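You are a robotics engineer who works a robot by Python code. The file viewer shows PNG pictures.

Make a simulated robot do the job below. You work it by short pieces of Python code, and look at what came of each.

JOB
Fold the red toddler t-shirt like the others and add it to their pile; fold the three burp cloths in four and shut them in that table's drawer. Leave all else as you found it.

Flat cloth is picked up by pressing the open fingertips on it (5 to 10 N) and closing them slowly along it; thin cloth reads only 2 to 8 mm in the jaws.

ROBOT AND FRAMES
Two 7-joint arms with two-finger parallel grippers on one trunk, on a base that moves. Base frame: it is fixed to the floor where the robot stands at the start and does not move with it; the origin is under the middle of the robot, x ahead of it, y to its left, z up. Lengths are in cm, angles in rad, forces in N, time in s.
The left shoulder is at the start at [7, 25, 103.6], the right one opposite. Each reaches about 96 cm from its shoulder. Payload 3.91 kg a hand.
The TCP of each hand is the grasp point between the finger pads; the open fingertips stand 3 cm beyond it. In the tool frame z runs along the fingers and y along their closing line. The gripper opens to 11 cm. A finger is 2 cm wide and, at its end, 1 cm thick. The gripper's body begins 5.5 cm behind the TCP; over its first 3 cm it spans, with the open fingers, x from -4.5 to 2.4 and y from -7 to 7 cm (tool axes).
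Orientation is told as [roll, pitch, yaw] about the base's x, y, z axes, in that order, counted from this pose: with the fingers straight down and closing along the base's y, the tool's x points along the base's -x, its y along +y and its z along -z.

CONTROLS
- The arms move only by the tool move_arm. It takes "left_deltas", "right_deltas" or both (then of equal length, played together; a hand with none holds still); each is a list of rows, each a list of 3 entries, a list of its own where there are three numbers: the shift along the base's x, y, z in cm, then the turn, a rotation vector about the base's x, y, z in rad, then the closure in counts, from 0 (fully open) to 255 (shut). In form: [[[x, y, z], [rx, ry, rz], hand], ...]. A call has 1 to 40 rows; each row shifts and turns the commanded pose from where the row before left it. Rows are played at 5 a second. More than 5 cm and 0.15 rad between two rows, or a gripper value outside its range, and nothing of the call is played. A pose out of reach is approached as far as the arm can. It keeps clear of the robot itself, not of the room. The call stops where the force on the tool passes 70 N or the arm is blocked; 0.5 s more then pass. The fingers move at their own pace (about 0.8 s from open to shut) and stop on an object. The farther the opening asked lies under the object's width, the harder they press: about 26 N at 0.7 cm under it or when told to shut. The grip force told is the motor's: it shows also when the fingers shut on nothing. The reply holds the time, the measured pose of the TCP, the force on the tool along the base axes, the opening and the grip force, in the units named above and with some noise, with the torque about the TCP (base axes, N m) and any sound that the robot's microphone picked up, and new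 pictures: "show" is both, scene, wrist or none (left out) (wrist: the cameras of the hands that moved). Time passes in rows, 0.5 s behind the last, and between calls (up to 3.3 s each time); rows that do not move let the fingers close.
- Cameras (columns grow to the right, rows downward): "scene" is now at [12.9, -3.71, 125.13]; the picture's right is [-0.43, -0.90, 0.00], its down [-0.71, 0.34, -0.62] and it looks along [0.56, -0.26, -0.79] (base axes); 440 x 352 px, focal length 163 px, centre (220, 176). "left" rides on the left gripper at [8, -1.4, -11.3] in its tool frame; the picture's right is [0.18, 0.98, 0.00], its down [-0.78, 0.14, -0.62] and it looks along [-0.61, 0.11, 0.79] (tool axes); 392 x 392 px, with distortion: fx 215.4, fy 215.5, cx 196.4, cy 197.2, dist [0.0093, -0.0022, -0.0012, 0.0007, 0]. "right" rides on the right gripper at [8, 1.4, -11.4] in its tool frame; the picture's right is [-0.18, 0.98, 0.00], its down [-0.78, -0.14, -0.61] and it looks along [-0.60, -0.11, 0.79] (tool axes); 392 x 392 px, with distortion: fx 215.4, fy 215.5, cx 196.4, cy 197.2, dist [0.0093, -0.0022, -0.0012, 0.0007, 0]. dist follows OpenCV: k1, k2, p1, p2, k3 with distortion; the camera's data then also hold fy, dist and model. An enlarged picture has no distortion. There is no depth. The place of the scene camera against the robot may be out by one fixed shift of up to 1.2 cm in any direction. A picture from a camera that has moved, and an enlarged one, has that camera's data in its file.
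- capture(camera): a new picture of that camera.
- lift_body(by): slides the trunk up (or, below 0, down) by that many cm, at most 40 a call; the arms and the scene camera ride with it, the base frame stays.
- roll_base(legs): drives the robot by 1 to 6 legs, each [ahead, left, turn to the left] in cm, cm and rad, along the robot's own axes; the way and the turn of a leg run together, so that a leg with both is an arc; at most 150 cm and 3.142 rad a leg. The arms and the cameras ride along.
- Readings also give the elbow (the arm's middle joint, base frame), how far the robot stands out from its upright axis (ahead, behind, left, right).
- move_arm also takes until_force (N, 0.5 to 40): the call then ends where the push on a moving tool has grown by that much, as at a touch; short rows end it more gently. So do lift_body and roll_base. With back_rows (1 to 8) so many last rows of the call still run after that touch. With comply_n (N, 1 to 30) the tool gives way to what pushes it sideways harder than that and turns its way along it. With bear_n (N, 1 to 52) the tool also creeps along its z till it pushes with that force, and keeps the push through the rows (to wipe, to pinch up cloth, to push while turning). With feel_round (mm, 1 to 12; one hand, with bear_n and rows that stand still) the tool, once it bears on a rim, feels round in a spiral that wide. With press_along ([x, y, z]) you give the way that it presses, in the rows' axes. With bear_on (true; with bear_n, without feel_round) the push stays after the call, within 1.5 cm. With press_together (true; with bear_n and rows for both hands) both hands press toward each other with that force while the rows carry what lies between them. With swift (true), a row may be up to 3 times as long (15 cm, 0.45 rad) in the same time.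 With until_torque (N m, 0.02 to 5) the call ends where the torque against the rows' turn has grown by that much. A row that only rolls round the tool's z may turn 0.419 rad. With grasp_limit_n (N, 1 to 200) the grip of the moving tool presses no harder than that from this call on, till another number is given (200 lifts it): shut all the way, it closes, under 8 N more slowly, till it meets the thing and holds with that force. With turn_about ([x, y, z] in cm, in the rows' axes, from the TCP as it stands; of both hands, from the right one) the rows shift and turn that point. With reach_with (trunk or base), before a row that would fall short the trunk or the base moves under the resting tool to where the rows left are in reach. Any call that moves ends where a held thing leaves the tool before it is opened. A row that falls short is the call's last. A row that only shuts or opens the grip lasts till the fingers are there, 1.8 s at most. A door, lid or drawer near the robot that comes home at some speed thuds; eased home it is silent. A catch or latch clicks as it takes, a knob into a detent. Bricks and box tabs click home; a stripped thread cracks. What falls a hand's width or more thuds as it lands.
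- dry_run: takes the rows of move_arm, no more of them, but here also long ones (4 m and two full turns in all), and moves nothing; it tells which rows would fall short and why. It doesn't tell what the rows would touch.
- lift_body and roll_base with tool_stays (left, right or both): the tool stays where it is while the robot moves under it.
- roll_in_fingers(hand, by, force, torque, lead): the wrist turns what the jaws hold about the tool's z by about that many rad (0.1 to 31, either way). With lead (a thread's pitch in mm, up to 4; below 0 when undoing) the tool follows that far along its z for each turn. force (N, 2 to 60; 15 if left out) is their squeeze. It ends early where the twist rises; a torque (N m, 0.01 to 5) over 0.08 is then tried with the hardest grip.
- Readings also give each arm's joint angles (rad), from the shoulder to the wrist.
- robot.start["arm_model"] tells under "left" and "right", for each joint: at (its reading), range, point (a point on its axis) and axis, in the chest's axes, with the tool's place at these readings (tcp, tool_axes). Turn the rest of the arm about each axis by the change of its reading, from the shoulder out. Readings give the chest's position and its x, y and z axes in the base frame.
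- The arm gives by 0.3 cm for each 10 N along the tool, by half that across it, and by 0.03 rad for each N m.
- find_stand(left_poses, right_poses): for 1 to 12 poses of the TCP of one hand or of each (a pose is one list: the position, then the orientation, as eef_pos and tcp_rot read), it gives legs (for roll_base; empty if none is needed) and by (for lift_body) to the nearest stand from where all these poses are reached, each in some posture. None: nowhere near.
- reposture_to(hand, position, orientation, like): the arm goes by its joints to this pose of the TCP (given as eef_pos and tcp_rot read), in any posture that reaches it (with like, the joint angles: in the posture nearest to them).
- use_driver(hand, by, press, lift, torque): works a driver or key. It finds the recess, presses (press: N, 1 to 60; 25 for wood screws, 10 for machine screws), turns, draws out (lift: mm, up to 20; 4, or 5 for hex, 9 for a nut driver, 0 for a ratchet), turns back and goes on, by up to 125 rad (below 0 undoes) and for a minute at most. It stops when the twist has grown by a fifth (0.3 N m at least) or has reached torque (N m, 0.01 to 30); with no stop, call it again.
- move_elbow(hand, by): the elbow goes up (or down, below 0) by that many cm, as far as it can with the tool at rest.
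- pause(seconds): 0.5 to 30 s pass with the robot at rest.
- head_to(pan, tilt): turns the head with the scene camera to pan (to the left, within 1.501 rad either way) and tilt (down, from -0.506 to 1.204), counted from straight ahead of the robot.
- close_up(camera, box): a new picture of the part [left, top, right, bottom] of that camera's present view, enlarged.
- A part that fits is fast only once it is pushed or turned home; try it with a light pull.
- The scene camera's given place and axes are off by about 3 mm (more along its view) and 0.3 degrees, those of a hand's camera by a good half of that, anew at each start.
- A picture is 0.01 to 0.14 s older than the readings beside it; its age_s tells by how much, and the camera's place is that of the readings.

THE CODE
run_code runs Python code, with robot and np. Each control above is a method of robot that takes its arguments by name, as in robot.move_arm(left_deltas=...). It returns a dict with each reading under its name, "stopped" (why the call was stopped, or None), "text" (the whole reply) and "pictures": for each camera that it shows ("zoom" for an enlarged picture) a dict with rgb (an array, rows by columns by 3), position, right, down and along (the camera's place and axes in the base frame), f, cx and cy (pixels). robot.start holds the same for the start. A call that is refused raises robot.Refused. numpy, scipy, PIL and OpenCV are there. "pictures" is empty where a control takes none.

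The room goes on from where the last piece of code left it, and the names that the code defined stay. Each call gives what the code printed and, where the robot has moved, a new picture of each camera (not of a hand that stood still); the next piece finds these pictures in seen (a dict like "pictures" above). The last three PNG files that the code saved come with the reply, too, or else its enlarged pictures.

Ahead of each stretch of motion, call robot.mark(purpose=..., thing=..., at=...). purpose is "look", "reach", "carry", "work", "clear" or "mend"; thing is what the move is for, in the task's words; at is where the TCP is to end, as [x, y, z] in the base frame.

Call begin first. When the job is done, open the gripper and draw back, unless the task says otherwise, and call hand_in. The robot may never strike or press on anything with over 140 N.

Request:
begin()

```text
The code runs in /workdir/runs/start0.
time: 0.0
left_eef_pos: [57.59, 3.9, 104.31]
left_tcp_rot: [0.011, 0.0, -0.003]
left_wrist_force: [0.0, 0.0, 0.0]
left_moment: [0.0, 0.0, 0.0]
left_grip_width: 10.99
left_finger_force: 0.1
left_joint angles: [1.967, 0.363, -1.599, 1.545, -1.208, 1.7, -1.946]
left_elbow: [42.19, 37.4, 118.3]
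right_eef_pos: [40.5, -42.36, 104.49]
right_tcp_rot: [0.004, -0.007, 0.007]
right_wrist_force: [0.0, 0.0, 0.0]
right_moment: [0.0, 0.0, 0.0]
right_grip_width: 10.99
right_finger_force: 0.0
right_joint angles: [0.075, 2.063, 0.209, 2.087, 2.133, -1.552, 0.541]
right_elbow: [7.5, -60.12, 123.0]
trunk travel left (down, up): [-47.1, 46.9]
robot x, y, heading: [0.07, -0.17, -0.0]
stands out: [63.0, 29.0, 44.0, 69.0]
chest position: [0.34, -0.14, 103.61]
chest axes: [[1.0, 0.0, -0.0032], [0.0, 1.0, 0.0013], [0.0032, -0.0013, 1.0]]
head pan, tilt: [-0.442, 0.901]
at 0 s; pictures: scene, right, left
```

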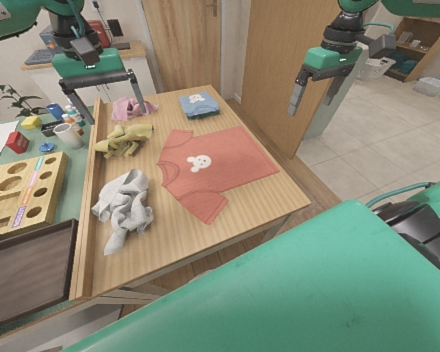

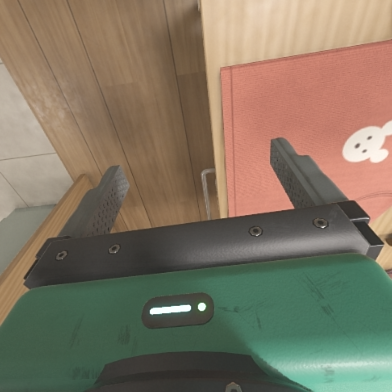

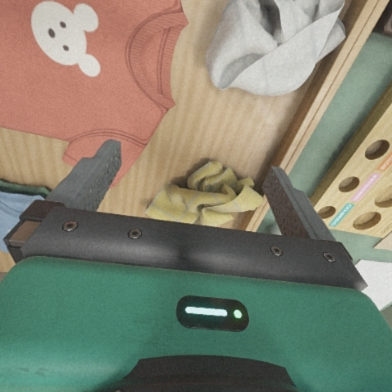

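```python
import numpy as np, cv2, json
from PIL import Image
print(robot.start.keys())
print(robot.start['arm_model'])
for k,v in robot.start['pictures'].items():
    print(k,{a:b for a,b in v.items() if a!='rgb'})
def save(p,name,scale=1):
    im=Image.fromarray(p['rgb'] if isinstance(p,dict) else p)
    if scale!=1: im=im.resize((int(im.width*scale),int(im.height*scale)),Image.LANCZOS)
    im.save(name)
r=robot.close_up(camera='scene',box=[70,70,330,278])
print(r['text'])
z=r['pictures']['zoom']; print(z['rgb'].shape,{a:b for a,b in z.items() if a!='rgb'})
save(z,'z1.png')
r=robot.close_up(camera='scene',box=[165,80,235,136])
save(r['pictures']['zoom'],'z2.png')
save(robot.start['pictures']['scene'],'s0.png',2.5)
```

```text
dict_keys(['stopped', 'text', 'time', 'left_eef_pos', 'left_tcp_rot', 'left_wrist_force', 'left_moment', 'left_grip_width', 'left_finger_force', 'left_joint angles', 'left_elbow', 'right_eef_pos', 'right_tcp_rot', 'right_wrist_force', 'right_moment', 'right_grip_width', 'right_finger_force', 'right_joint angles', 'right_elbow', 'trunk travel left (down, up)', 'robot x, y, heading', 'stands out', 'chest position', 'chest axes', 'head pan, tilt', 'pictures', 'arm_model'])
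{'left': {'at': [1.96751, 0.36355, -1.59785, 1.54531, -1.20829, 1.69908, -1.94569], 'range': [[-1.15192, 2.96706], [-0.40143, 2.56563], [-2.56563, 2.56563], [0.03491, 2.51327], [-2.86234, 2.86234], [-2.00713, 2.00713], [-3.00197, 3.00197]], 'point': [[6.67, 17.58, 0.03], [6.67, 25.14, 0.02], [17.0, 29.41, 4.38], [41.78, 37.51, 14.79], [47.74, 27.32, 16.97], [56.79, 4.05, 20.09], [56.83, 4.09, 14.59]], 'axis': [[0.0, -1.0, 0.0013], [-0.3893, 0.0012, 0.9211], [-0.8609, -0.356, -0.3634], [0.3803, 0.0241, -0.9245], [-0.3597, 0.9248, -0.1238], [0.9316, 0.3635, 0.009], [-0.0069, -0.0071, 1.0]], 'slides': [False, False, False, False, False, False, False], 'tcp': [56.93, 4.19, 1.09], 'tool_axes': [[-1.0, 0.0028, -0.0069], [0.0027, 1.0, 0.0072], [0.0069, 0.0071, -1.0]]}, 'right': {'at': [0.0754, 2.06211, 0.20909, 2.08706, 2.13262, -1.55247, 0.54053], 'range': [[-1.15192, 2.96706], [-0.40143, 2.56563], [-2.56563, 2.56563], [0.03491, 2.51327], [-2.86234, 2.86234], [-2.00713, 2.00713], [-3.00197, 3.00197]], 'point': [[6.67, -17.3, 0.08], [6.67, -24.86, 0.09], [6.23, -35.44, 5.75], [7.11, -59.91, 19.47], [18.11, -55.18, 20.45], [39.59, -42.09, 20.27], [39.66, -42.09, 14.77]], 'axis': [[0.0, -1.0, 0.0013], [-0.9969, -0.0001, -0.0784], [-0.037, -0.8811, 0.4715], [-0.2746, 0.4626, 0.843], [0.8539, 0.5204, -0.0075], [0.5204, -0.8539, 0.0062], [0.0126, 0.0004, -0.9999]], 'slides': [False, False, False, False, False, False, False], 'tcp': [39.83, -42.08, 1.27], 'tool_axes': [[-0.9999, -0.0069, -0.0126], [-0.0069, 1.0, 0.0003], [0.0126, 0.0004, -0.9999]]}}
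scene {'position': array([ 12.9 ,  -3.71, 125.13]), 'right': array([-4.272e-01, -9.041e-01,  2.000e-04]), 'down': array([-0.7106,  0.3357, -0.6184]), 'along': array([ 0.559 , -0.2643, -0.7859]), 'f': 162.8, 'cx': 220.0, 'cy': 176.0, 'age_s': 0.048}
right {'position': array([ 32.48, -40.98, 115.75]), 'right': array([0.1706, 0.9853, 0.0039]), 'down': array([ 0.7733, -0.1364,  0.6192]), 'along': array([ 0.6107, -0.1026, -0.7853]), 'f': 215.4, 'cx': 196.4, 'cy': 197.2, 'fy': 215.5, 'dist': array([ 0.0093, -0.0022, -0.0012,  0.0007,  0.    ]), 'model': 'radial', 'age_s': 0.02}
left {'position': array([ 49.62,   2.42, 115.65]), 'right': array([-0.1763,  0.9842,  0.0098]), 'down': array([0.776 , 0.1329, 0.6165]), 'along': array([ 0.6056,  0.1163, -0.7872]), 'f': 215.4, 'cx': 196.4, 'cy': 197.2, 'fy': 215.5, 'dist': array([ 0.0093, -0.0022, -0.0012,  0.0007,  0.    ]), 'model': 'radial', 'age_s': 0.039}
1.69 times; it has an f, cx and cy of its own
(352, 440, 3) {'position': array([ 12.9 ,  -3.71, 125.13]), 'right': array([-4.272e-01, -9.041e-01,  2.000e-04]), 'down': array([-0.7106,  0.3357, -0.6184]), 'along': array([ 0.559 , -0.2643, -0.7859]), 'f': 275.5, 'cx': 253.8, 'cy': 179.4, 'age_s': 0.048}
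at 0 s; pictures: z1.png, z2.png, s0.png
```

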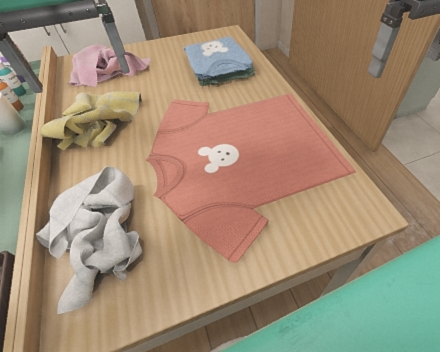

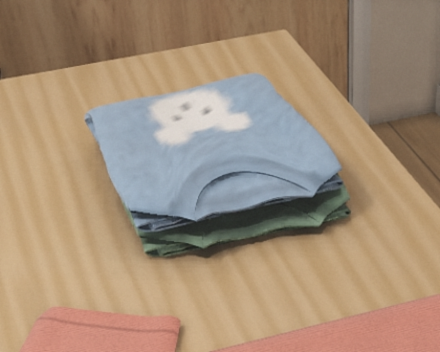

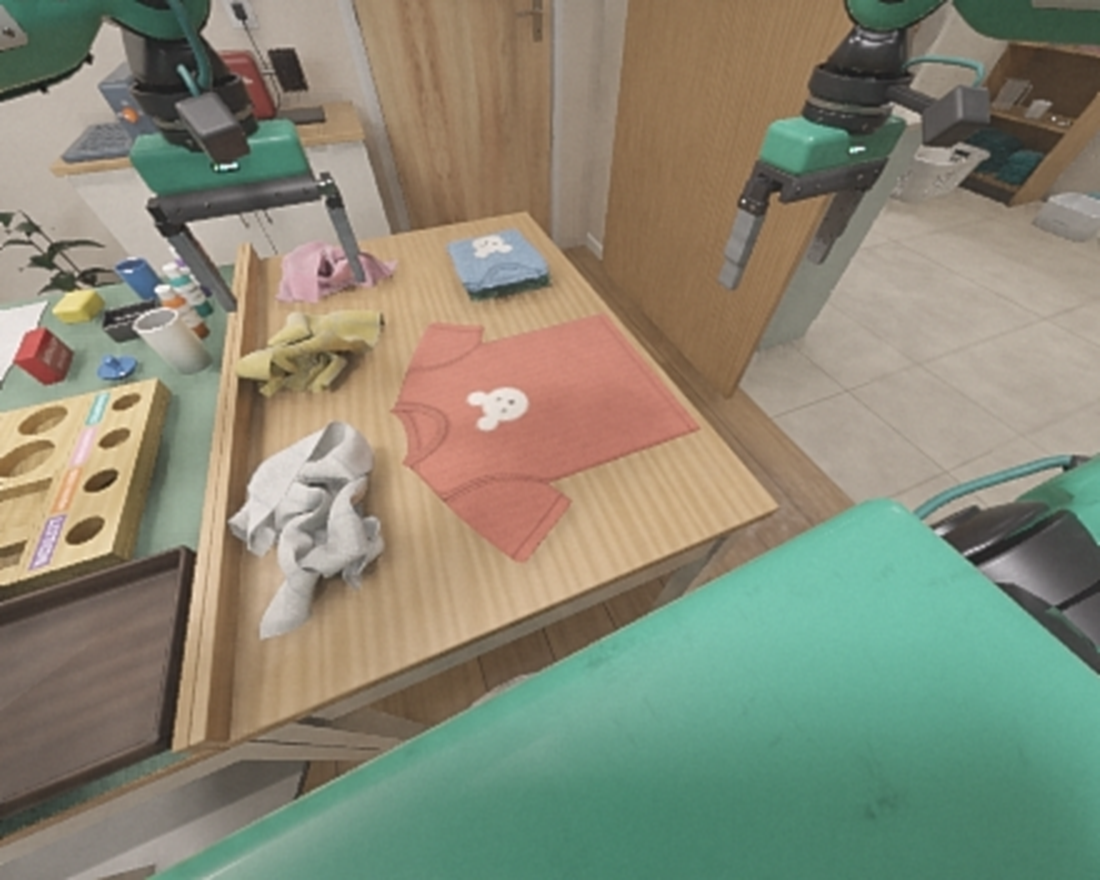

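```python
def ray(p,u,v):
    x=(u-p['cx'])/p['f']; y=(v-p['cy'])/p.get('fy',p['f'])
    if 'dist' in p and p.get('dist') is not None:
        K=np.array([[p['f'],0,p['cx']],[0,p['fy'],p['cy']],[0,0,1]])
        x,y=cv2.undistortPoints(np.array([[[u,v]]],float),K,np.array(p['dist']))[0,0]
    d=np.array(p['along'])+x*np.array(p['right'])+y*np.array(p['down'])
    return np.array(p['position'],float),d/np.linalg.norm(d)
def onz(p,u,v,z):
    o,d=ray(p,u,v); return o+d*(z-o[2])/d[2]
def proj(p,X):
    X=np.atleast_2d(X)-p['position']
    zc=X@p['along']; x=X@p['right']/zc; y=X@p['down']/zc
    if 'dist' in p and p.get('dist') is not None:
        k1,k2,p1,p2,k3=p['dist']; r2=x*x+y*y; s=1+k1*r2+k2*r2**2+k3*r2**3
        x,y=x*s+2*p1*x*y+p2*(r2+2*x*x), y*s+p1*(r2+2*y*y)+2*p2*x*y
    u=p['cx']+p['f']*x; v=p['cy']+p.get('fy',p['f'])*y
    u[zc<=0]=-1e4
    return np.c_[u,v]
def tri(*obs):
    A=np.zeros((3,3));b=np.zeros(3);R=[]
    for p,u,v in obs:
        o,d=ray(p,u,v);M=np.eye(3)-np.outer(d,d);A+=M;b+=M@o;R.append((o,M))
    X=np.linalg.solve(A,b)
    return X,[round(float(np.linalg.norm(M@(X-o))),2) for o,M in R]
np.set_printoptions(precision=2,suppress=True,linewidth=150)
S0=robot.start['pictures']
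save(S0['left'],'l0.png',2.5);save(S0['right'],'r0.png',2.5)
r=robot.close_up(camera='scene',box=[150,120,290,232]); zs=r['pictures']['zoom']; save(zs,'z1.png',2.5)
```

```text
at 0 s; pictures: l0.png, r0.png, z1.png
```

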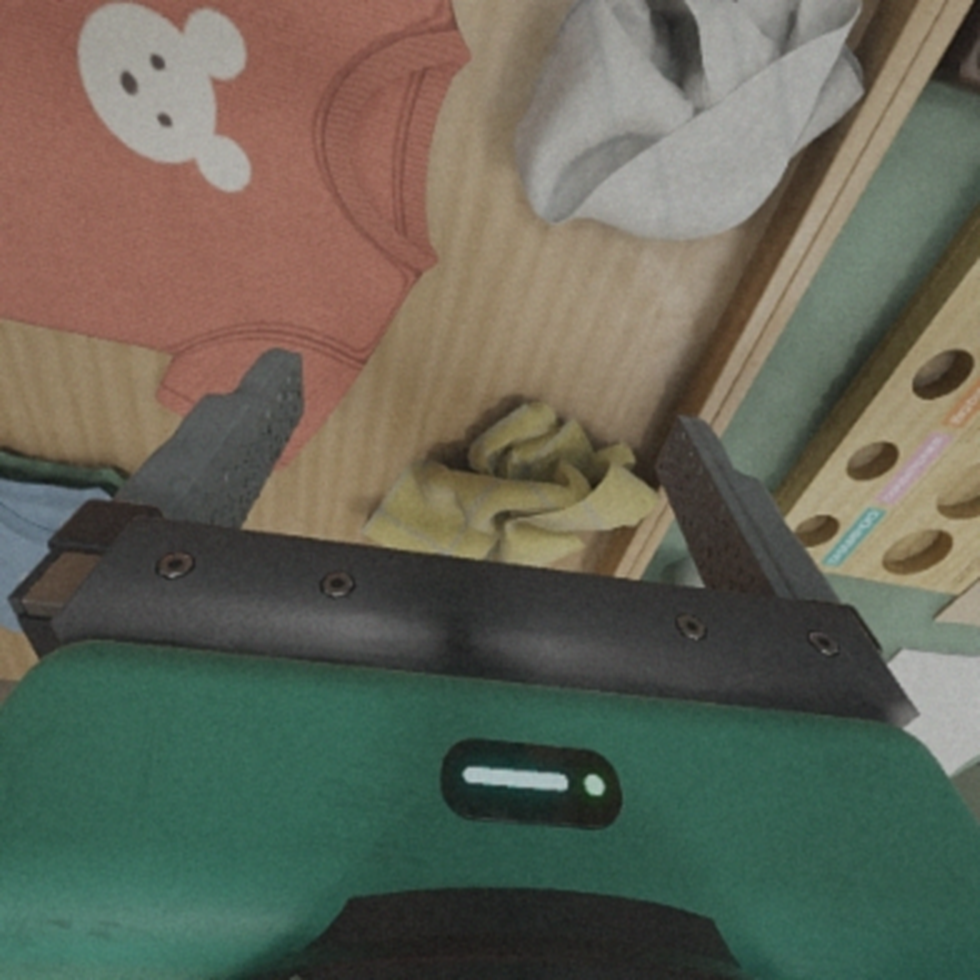

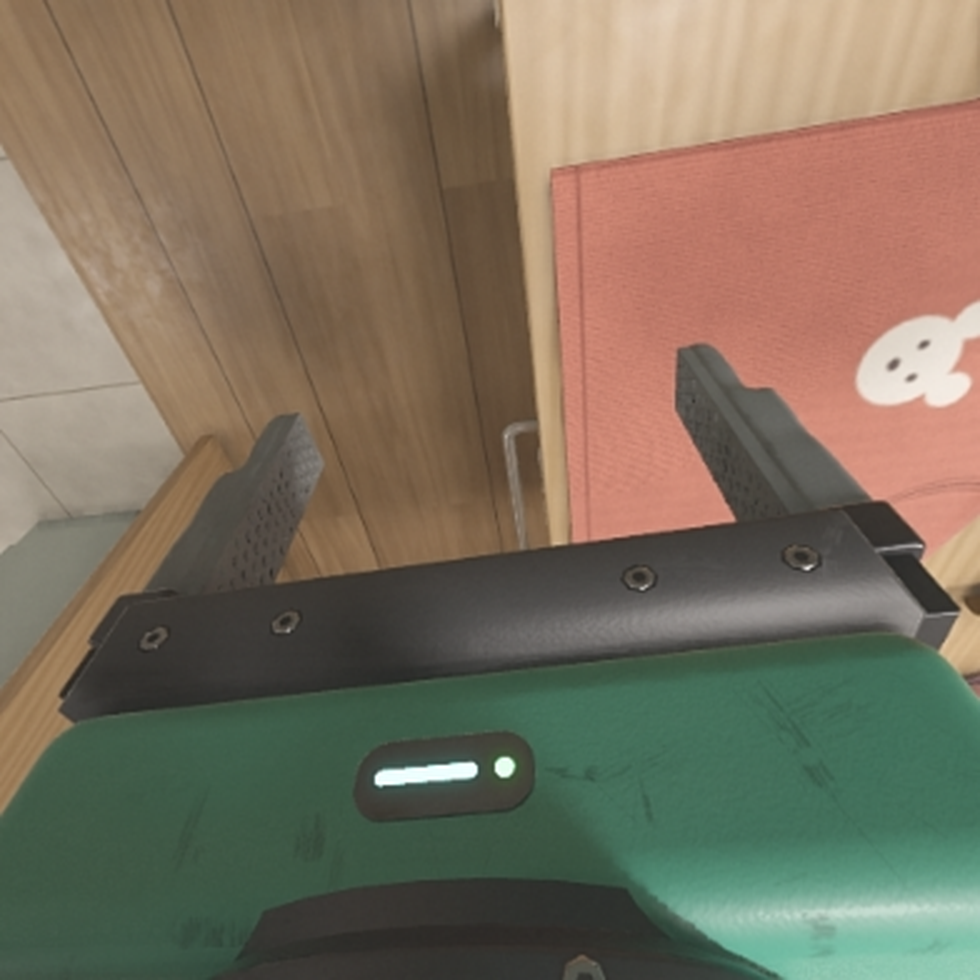

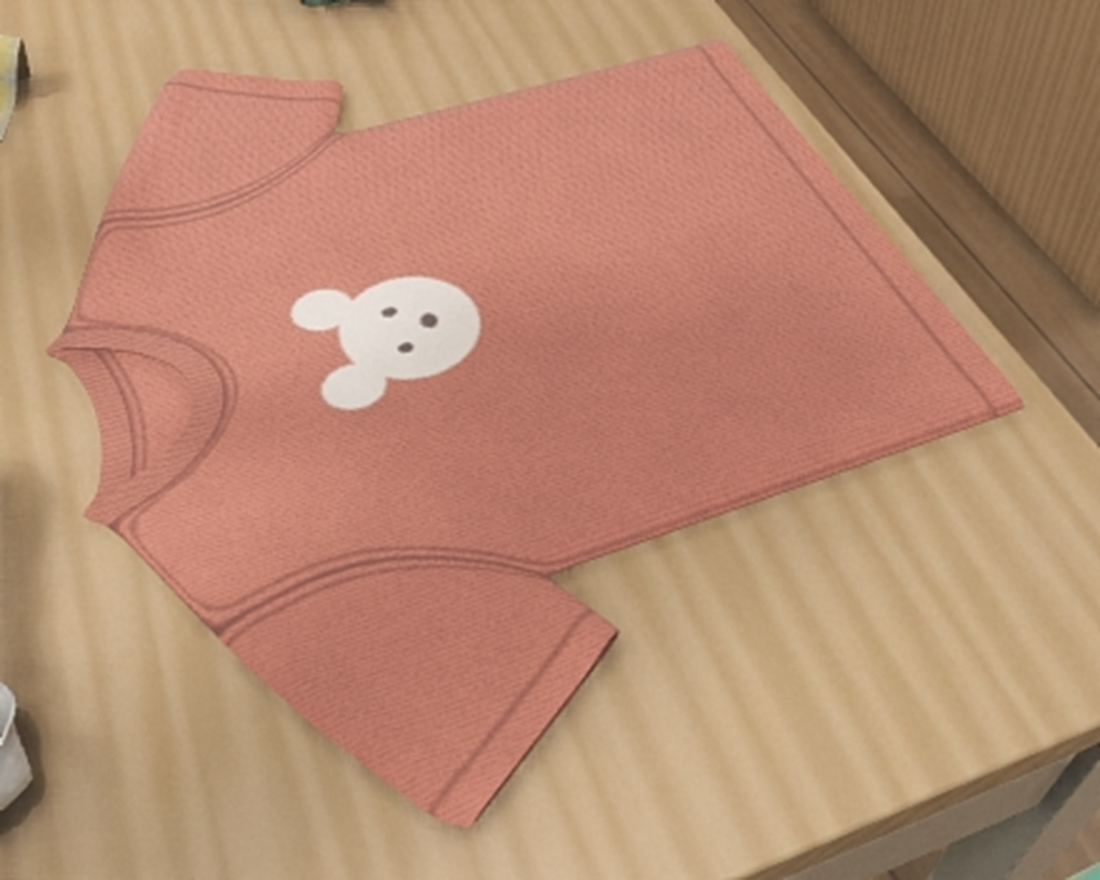

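```python
def px(u,v,s=2.5): return ((u+.5)/s-.5,(v+.5)/s-.5)
L0,R0,SC0=S0['left'],S0['right'],S0['scene']
X,e=tri((zs,*px(429,320)),(L0,*px(129,82)),(R0,*px(893,364)));print(X,e)
print(tri((zs,*px(429,320)),(L0,*px(129,82))),tri((L0,*px(129,82)),(R0,*px(893,364))),tri((zs,*px(429,320)),(R0,*px(893,364))))
print('hem corner',tri((zs,*px(1023,406)),(R0,*px(552,170))))
print('collar',tri((zs,*px(47,352)),(L0,*px(438,262))),tri((zs,*px(84,516)),(L0,*px(470,58))))
def ortho(p,z,xr,yr,res=8,grid=10,name=None):
    # x up, y left
    xs=np.arange(xr[1],xr[0],-1/res); ys=np.arange(yr[1],yr[0],-1/res)
    Yg,Xg=np.meshgrid(ys,xs)
    uv=proj(p,np.c_[Xg.ravel(),Yg.ravel(),np.full(Xg.size,z)]).astype(np.float32)
    im=cv2.remap(p['rgb'],uv[:,0].reshape(Xg.shape),uv[:,1].reshape(Xg.shape),cv2.INTER_CUBIC)
    im=np.ascontiguousarray(im)
    if grid:
        ov=im.copy()
        for x in np.arange(np.ceil(xr[0]/grid)*grid,xr[1],grid):
            v=int(round((xr[1]-x)*res)); cv2.line(ov,(0,v),(im.shape[1],v),(0,0,255),1)
        for y in np.arange(np.ceil(yr[0]/grid)*grid,yr[1],grid):
            u=int(round((yr[1]-y)*res)); cv2.line(ov,(u,0),(u,im.shape[0]),(0,0,255),1)
        im=cv2.addWeighted(im,.7,ov,.3,0)
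        for x in np.arange(np.ceil(xr[0]/grid)*grid,xr[1],grid):
            v=int(round((xr[1]-x)*res)); cv2.putText(im,'%d'%x,(2,v-2),0,.45,(0,0,200),1,cv2.LINE_AA)
        for y in np.arange(np.ceil(yr[0]/grid)*grid,yr[1],grid):
            u=int(round((yr[1]-y)*res)); cv2.putText(im,'%d'%y,(u+2,12),0,.45,(0,0,200),1,cv2.LINE_AA)
    if name: Image.fromarray(im).save(name)
    return im
ZT=X[2]-0.5
ortho(z,ZT,(10,130),(-55,40),name='o1.png');
```

```text
[ 53.48 -16.05  80.5 ] [0.54, 0.49, 0.08]
(array([ 53.57, -16.12,  80.38]), [0.51, 0.51]) (array([ 53.54, -15.73,  80.14]), [0.09, 0.09]) (array([ 53.12, -16.41,  81.14]), [0.07, 0.07])
hem corner (array([ 37.27, -38.44,  81.05]), [0.27, 0.27])
collar (array([59.37,  0.76, 80.58]), [0.37, 0.37]) (array([49.4 ,  1.26, 80.47]), [0.34, 0.34])
at 0 s; pictures: o1.png
```

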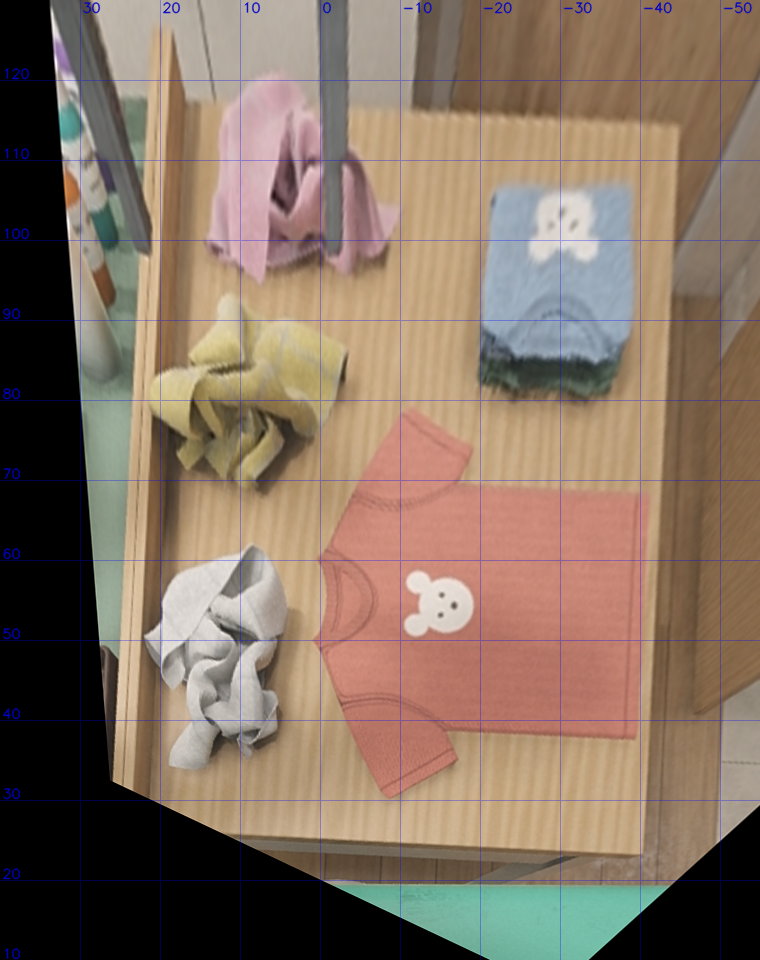

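```python
robot.mark(purpose='look',thing='the drawer side of the table',at=[40.5,-42.4,104.5])
r=robot.head_to(pan=-1.1,tilt=0.75)
H1=r['pictures']['scene']; save(H1,'h1.png',2.5)
print(r['text'])
ortho(H1,0,(-100,200),(-250,50),res=3,grid=20,name='o1.png');
```

```text
time: 1.4
left_eef_pos: [57.59, 3.9, 104.34]
left_tcp_rot: [0.011, 0.0, -0.003]
left_wrist_force: [0.1, -0.2, 0.0]
left_moment: [0.03, 0.02, 0.0]
left_grip_width: 10.99
left_finger_force: 0.0
left_joint angles: [1.967, 0.363, -1.597, 1.545, -1.208, 1.702, -1.946]
left_elbow: [42.21, 37.31, 118.29]
right_eef_pos: [40.49, -42.38, 104.45]
right_tcp_rot: [0.003, -0.006, 0.007]
right_wrist_force: [0.0, 0.0, -0.3]
right_moment: [0.0, -0.01, 0.0]
right_grip_width: 10.99
right_finger_force: 0.1
right_joint angles: [0.075, 2.061, 0.208, 2.087, 2.133, -1.553, 0.539]
right_elbow: [7.5, -60.1, 122.9]
trunk travel left (down, up): [-47.1, 46.9]
robot x, y, heading: [0.07, -0.17, -0.0]
stands out: [63.0, 29.0, 44.0, 69.0]
chest position: [0.34, -0.14, 103.61]
chest axes: [[1.0, 0.0, -0.0032], [0.0, 1.0, 0.0013], [0.0032, -0.0013, 1.0]]
head pan, tilt: [-1.1, 0.749]
at 1 s; pictures: scene, h1.png, o1.png
```

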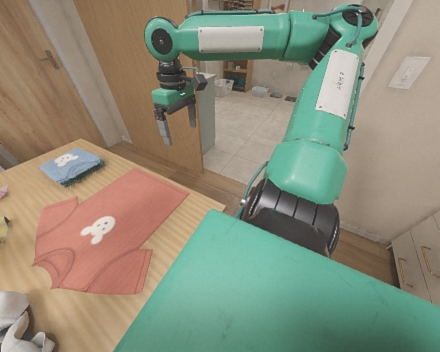

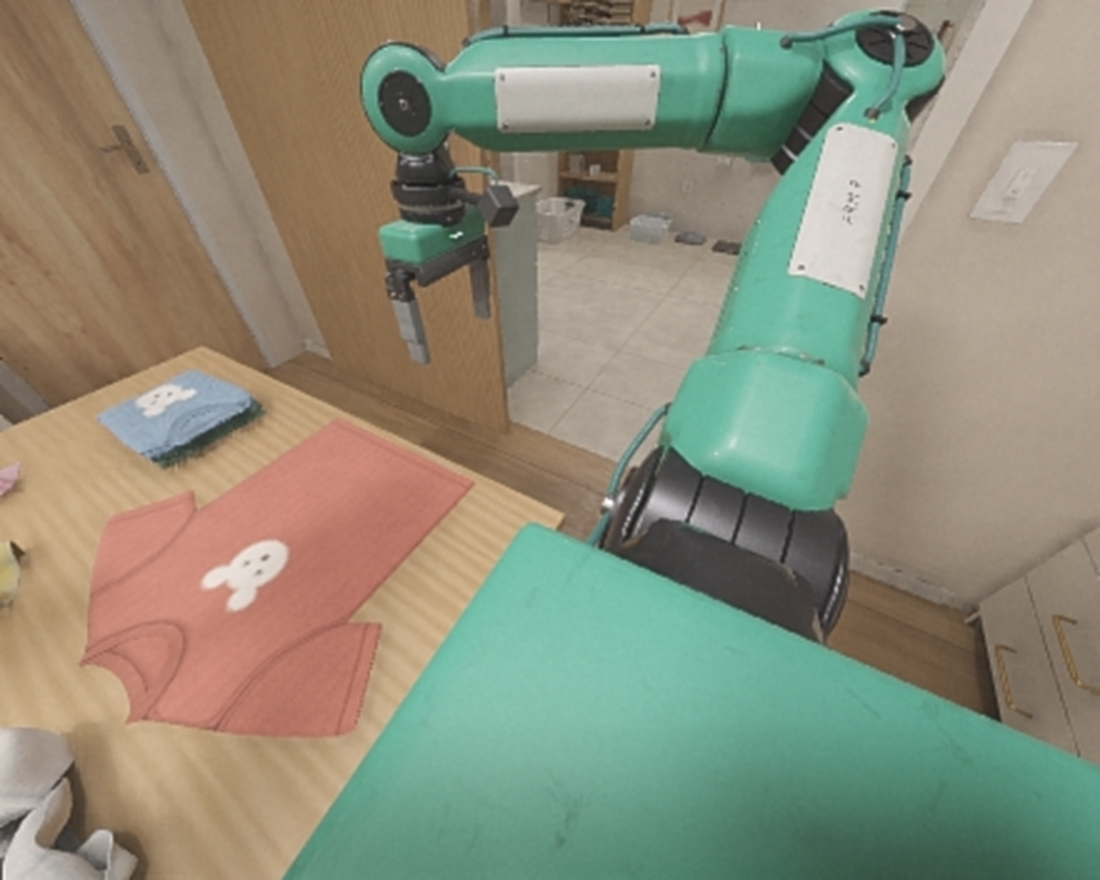

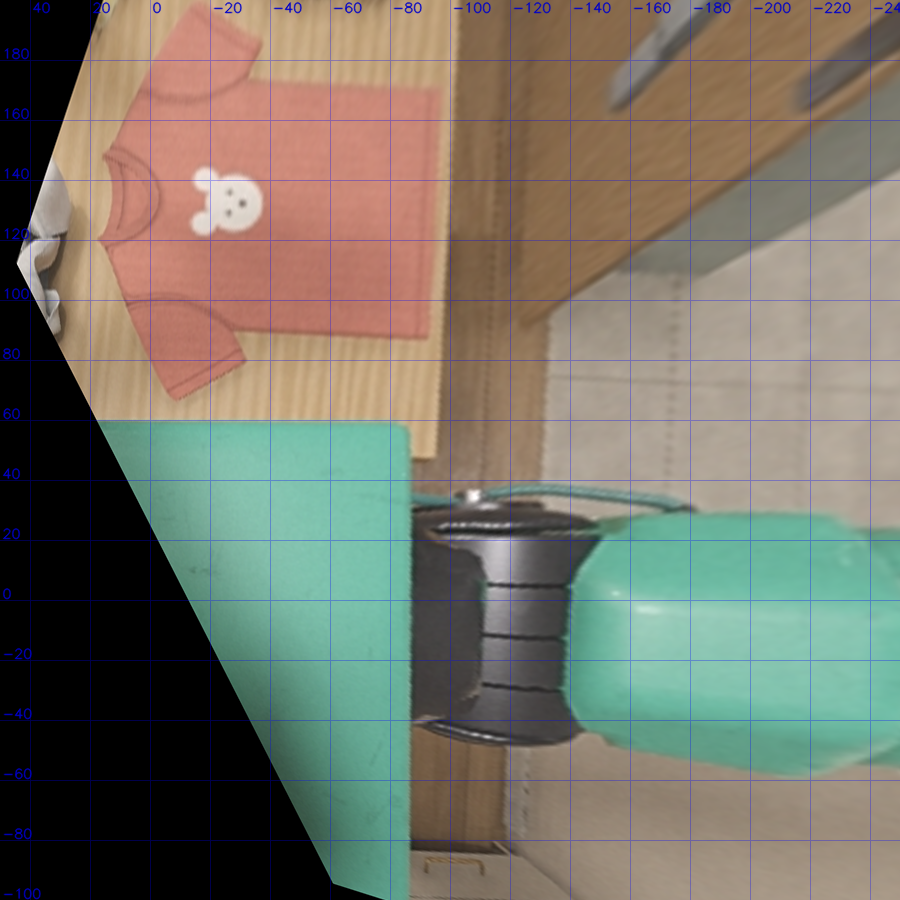

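```python
robot.mark(purpose='look',thing='the shirt and the pile',at=[40.5,-42.4,104.5])
r=robot.head_to(pan=-0.3,tilt=0.85)
H2=r['pictures']['scene']
def zoom(cam,c,w,name=None,scale=2.5):
    # c centre in px, w width px
    W,Hh=(440,352) if cam=='scene' else (392,392)
    h=w*Hh/W
    l=min(max(c[0]-w/2,0),W-w); t=min(max(c[1]-h/2,0),Hh-h)
    p=robot.close_up(camera=cam,box=[int(l),int(t),int(l+w),int(t+h)])['pictures']['zoom']
    if name: save(p,name,scale)
    return p
c=proj(H2,[90,-28,83])[0]
zp=zoom('scene',c,62,'z1.png')
zl=zoom('scene',(220,260),220,'z2.png')
zall=zoom('scene',(215,190),270,'z3.png')
```

```text
at 3 s; pictures: scene, z1.png, z2.png, z3.png
```

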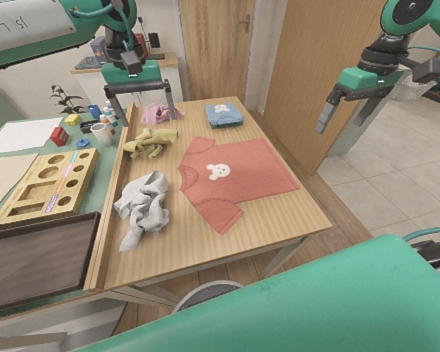

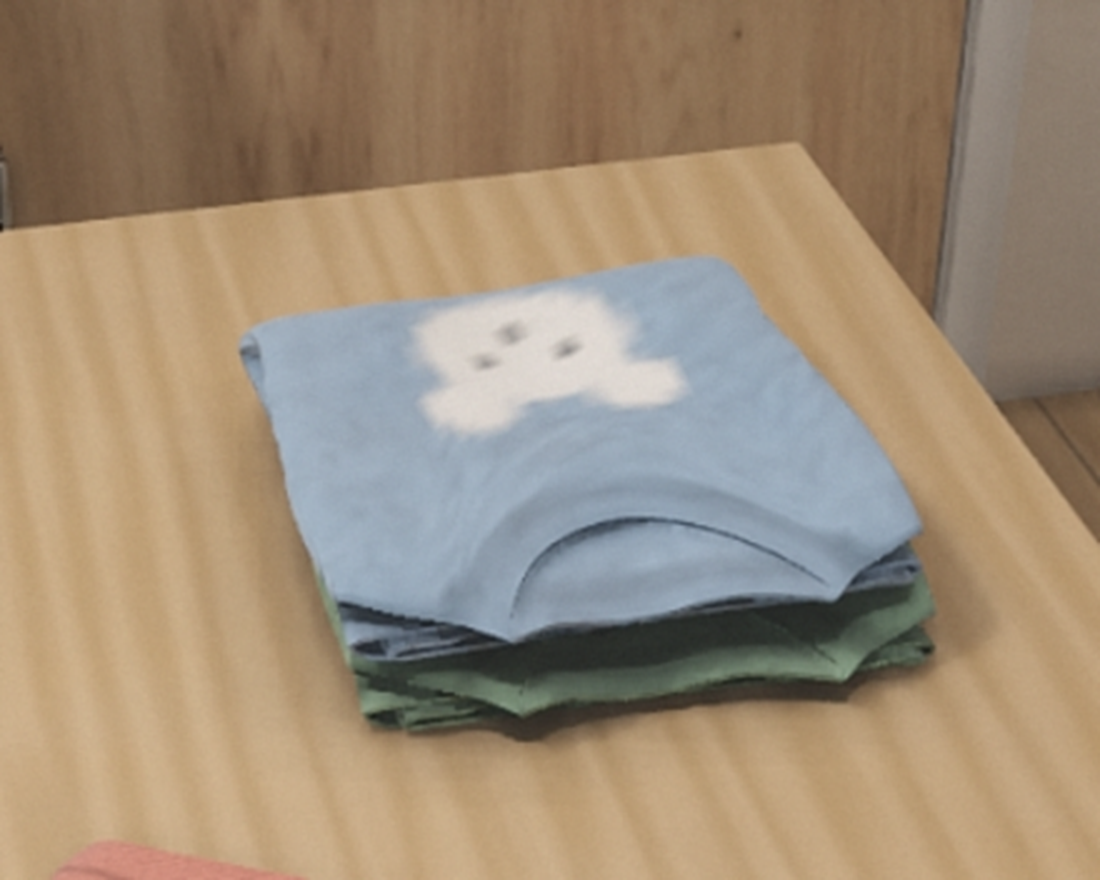

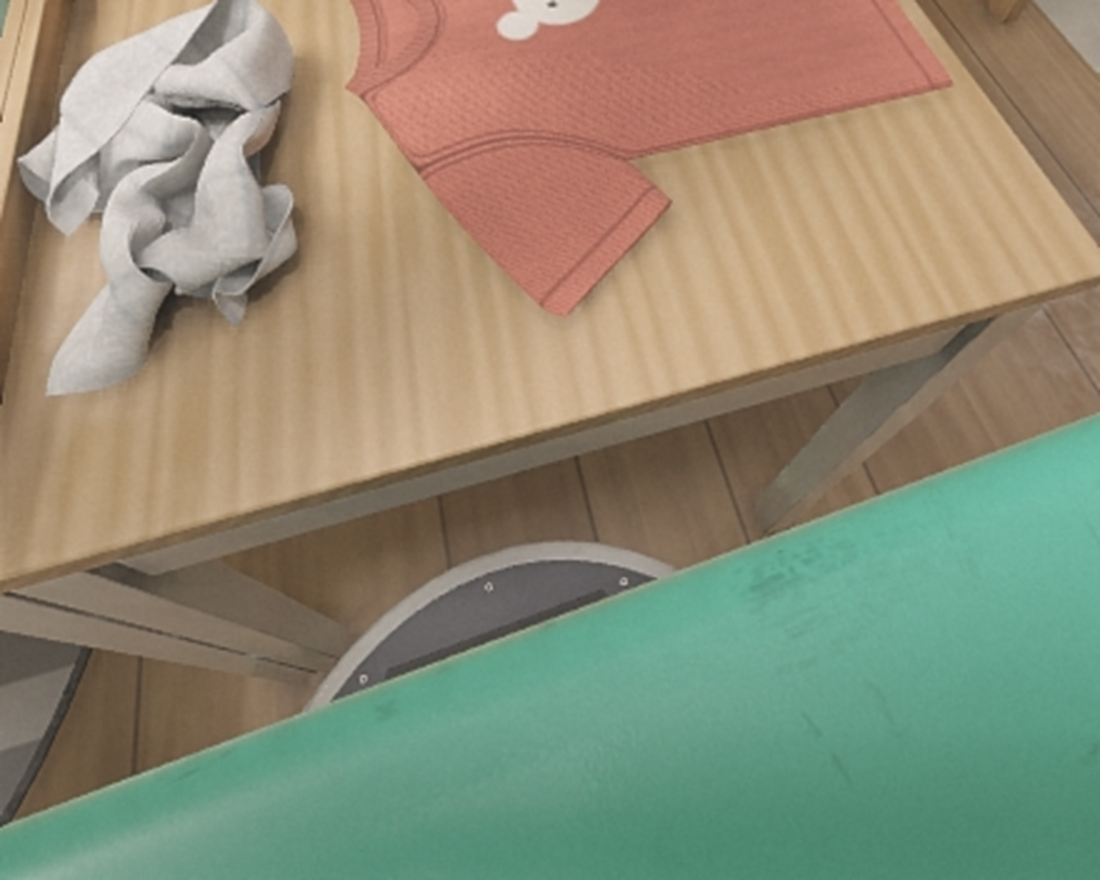

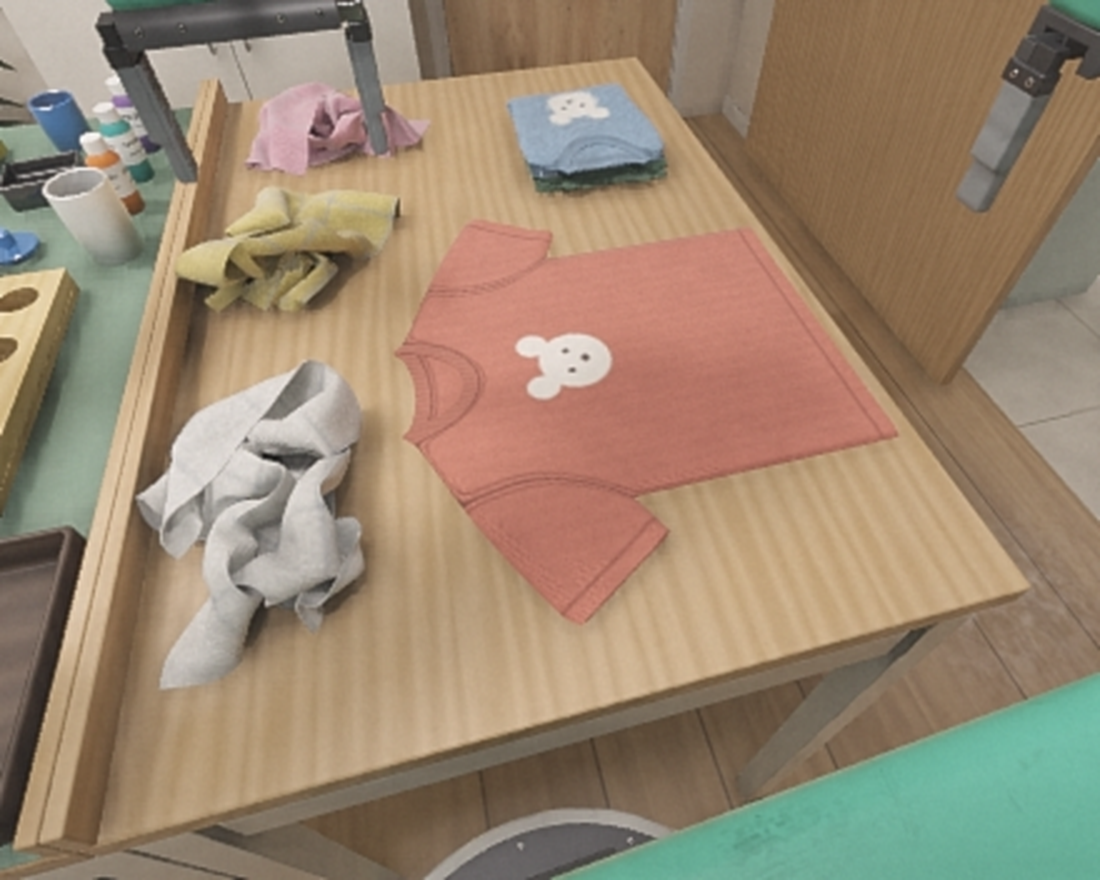

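```python
ZT=80.0
for n,uv in dict(nearR=(1030,588),farR=(637,59),nearL=(97,843),farL=(228,103),hemN=(897,436),hemF=(750,229),pitN=(637,494),pitF=(549,258),shN=(466,508),shF=(428,294),colN=(403,438),colF=(395,353),cuffNt=(584,624),cuffNb=(669,533),cuffFt=(470,221),cuffFb=(552,233)).items():
    print(n,onz(zall,*px(*uv),ZT+(0.4 if n[:3] not in('nea','far') else 0)))
print('leg foot',onz(zl,*px(765,530),0),onz(zl,*px(758,505),0),'left legs',onz(zl,*px(350,635),0),onz(zl,*px(322,680),0))
for zz in (20,25,30): print('base',zz,[onz(zl,*px(*uv),zz)[:2] for uv in [(303,712),(400,598),(550,541),(675,570)]])
print('pile')
for n,uv,zz in [('gl',(365,718),80.3),('gr',(934,655),80.3),('bl',(337,598),84),('br',(921,528),84),('fl',(250,332),84),('fr',(718,258),84),('c1',(514,641),84),('c2',(838,600),84),('gc1',(524,716),82),('gc2',(846,680),82)]:
    print(n,onz(zp,*px(*uv),zz))
ortho(zall,ZT+.3,(20,125),(-50,30),res=9,name='o1.png');
```

```text
nearR [ 23.14 -40.17  80.  ]
farR [113.6  -44.74  80.  ]
nearL [26.44 21.51 80.  ]
farL [117.42  16.84  80.  ]
hemN [ 37.39 -38.92  80.4 ]
hemF [ 67.31 -40.62  80.4 ]
pitN [ 38.6  -15.92  80.4 ]
pitF [ 69.06 -17.44  80.4 ]
shN [41.36 -2.79 80.4 ]
shF [67.12 -4.01 80.4 ]
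colN [49.57  0.95 80.4 ]
colF [59.73  0.3  80.4 ]
cuffNt [30.02 -8.74 80.4 ]
cuffNb [ 34.7 -17.   80.4]
cuffFt [ 78.24 -10.65  80.4 ]
cuffFb [ 73.26 -19.    80.4 ]
leg foot [ 24.19 -35.68   0.  ] [ 27.08 -36.11   0.  ] left legs [29.34 18.38  0.  ] [26.   22.21  0.  ]
base 20 [array([22.11, 20.33]), array([28.42,  9.5 ]), array([28.61, -7.26]), array([ 22.04, -19.4 ])]
base 25 [array([21.7 , 19.23]), array([27.71,  8.92]), array([27.9 , -7.05]), array([ 21.64, -18.61])]
base 30 [array([21.3 , 18.14]), array([27.01,  8.34]), array([27.19, -6.83]), array([ 21.24, -17.82])]
pile
gl [ 81.98 -19.53  80.3 ]
gr [ 80.22 -36.    80.3 ]
bl [ 82.17 -18.95  84.  ]
br [ 80.85 -35.44  84.  ]
fl [ 97.6  -20.32  84.  ]
fr [ 97.99 -35.63  84.  ]
c1 [ 78.72 -22.89  84.  ]
c2 [ 78.05 -31.85  84.  ]
gc1 [ 78.23 -23.02  82.  ]
gc2 [ 77.28 -31.97  82.  ]
at 3 s; pictures: o1.png
```

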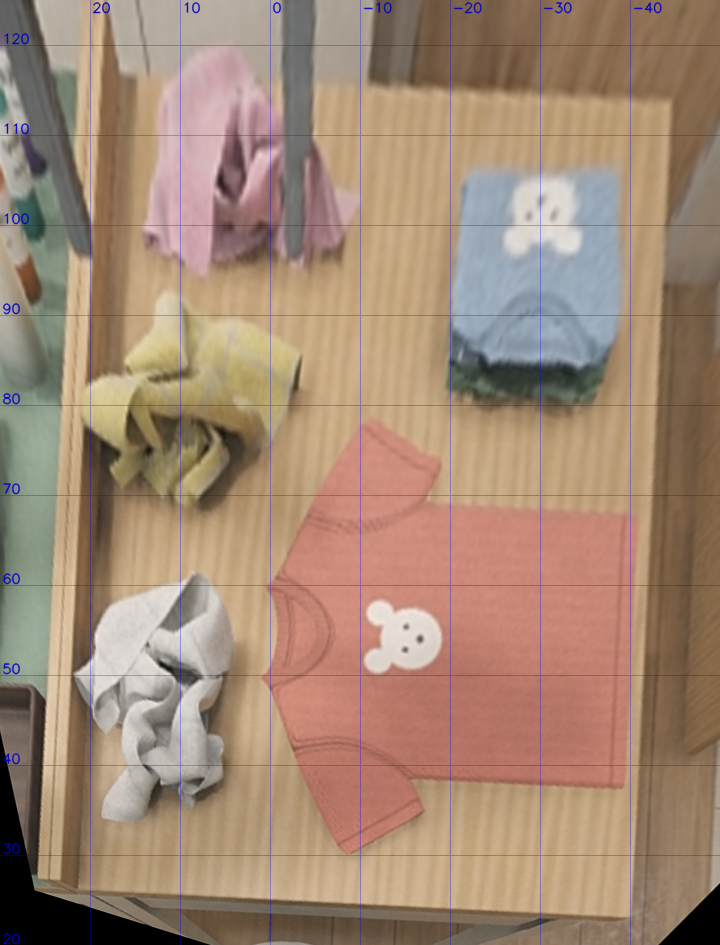

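```python
from scipy.spatial.transform import Rotation as Rot, Slerp
from scipy.interpolate import PchipInterpolator, CubicSpline
R0m=np.diag([-1.,1,-1])
ST={'r':None,'g':{'left':0,'right':0}}
def upd(r):
    ST['r']=r; return r
def rpy2R(a): return Rot.from_euler('xyz',a)       # turn counted from fingers-down pose
def cur(h):
    r=ST['r']; return np.array(r[h+'_eef_pos'],float),rpy2R(r[h+'_tcp_rot'])
def brief(r):
    print('t',r['time'],'stopped',r['stopped'],'base',r['robot x, y, heading'],'chest z',r['chest position'][2])
    for h in('left','right'):
        if h+'_eef_pos' in r: print(' ',h,r[h+'_eef_pos'],r[h+'_tcp_rot'],'F',r[h+'_wrist_force'],'w',r[h+'_grip_width'],'gf',r[h+'_finger_force'],'q',np.round(r[h+'_joint angles'],2),'elb',r[h+'_elbow'])
    ex=[l for l in r['text'].split('\n') if not l.startswith(('left_','right_','time','trunk travel','robot x','stands out','chest','head pan'))]
    if ex: print('  ',ex)
robot.mark(purpose='reach',thing='red t-shirt',at=[62,-12,118])
r=upd(robot.lift_body(by=14)); brief(r)
r=upd(robot.roll_base(legs=[[5.3,-9.3,-0.1]])); brief(r)
print(r['text'])
```

```text
t 5.2 stopped None base [0.07, -0.17, -0.0] chest z 117.62
  left [57.65, 3.89, 118.22] [0.011, 0.002, -0.002] F [0.1, 0.2, 0.1] w 10.99 gf 0.0 q [ 1.96  0.36 -1.6   1.55 -1.21  1.7  -1.94] elb [42.19, 37.3, 132.29]
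  right [40.59, -42.36, 118.4] [0.003, -0.006, 0.007] F [-0.1, 0.1, -0.3] w 10.99 gf 0.0 q [ 0.07  2.06  0.21  2.09  2.13 -1.55  0.54] elb [7.61, -60.1, 136.99]
t 7.0 stopped None base [5.06, -9.52, -0.104] chest z 117.64
  left [62.59, -11.62, 118.31] [0.011, 0.0, -0.105] F [0.1, 0.3, 0.0] w 10.99 gf 0.1 q [ 1.97  0.36 -1.6   1.55 -1.21  1.7  -1.94] elb [50.7, 23.21, 132.3]
  right [40.89, -55.93, 118.51] [0.003, -0.005, -0.094] F [0.0, 0.6, 0.5] w 10.99 gf 0.2 q [ 0.08  2.06  0.21  2.09  2.13 -1.55  0.54] elb [6.3, -70.29, 137.02]
time: 7.0
left_eef_pos: [62.59, -11.62, 118.31]
left_tcp_rot: [0.011, 0.0, -0.105]
left_wrist_force: [0.1, 0.3, 0.0]
left_moment: [-0.02, 0.02, 0.01]
left_grip_width: 10.99
left_finger_force: 0.1
left_joint angles: [1.967, 0.365, -1.597, 1.548, -1.208, 1.7, -1.944]
left_elbow: [50.7, 23.21, 132.3]
right_eef_pos: [40.89, -55.93, 118.51]
right_tcp_rot: [0.003, -0.005, -0.094]
right_wrist_force: [0.0, 0.6, 0.5]
right_moment: [-0.08, -0.01, -0.01]
right_grip_width: 10.99
right_finger_force: 0.2
right_joint angles: [0.077, 2.061, 0.209, 2.087, 2.133, -1.553, 0.541]
right_elbow: [6.3, -70.29, 137.02]
trunk travel left (down, up): [-61.2, 32.8]
robot x, y, heading: [5.06, -9.52, -0.104]
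stands out: [63.0, 29.0, 44.0, 69.0]
chest position: [5.24, -9.86, 117.64]
chest axes: [[0.9948, -0.1015, -0.003], [0.1015, 0.9948, 0.001], [0.0029, -0.0013, 1.0]]
head pan, tilt: [-0.302, 0.852]
at 7 s; pictures: scene, right, left
```

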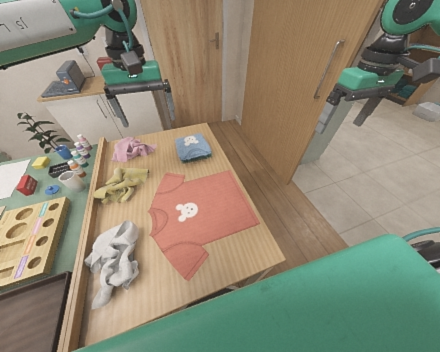

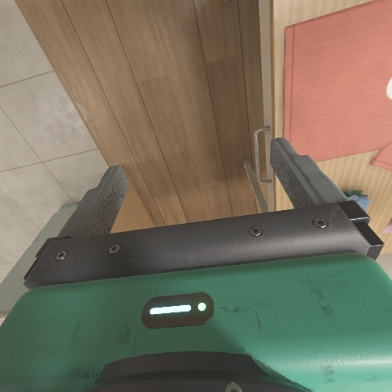

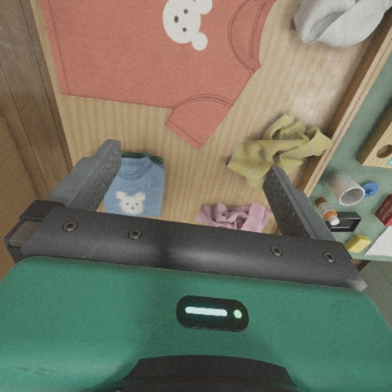

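```python
A1=dict(seen)
zr=zoom('right',(262,150),130,'z1.png')
zl2=zoom('left',(170,150),200,'z2.png')
zs2=zoom('scene',(188,215),210,'z3.png')
```

```text
at 7 s; pictures: z1.png, z2.png, z3.png
```

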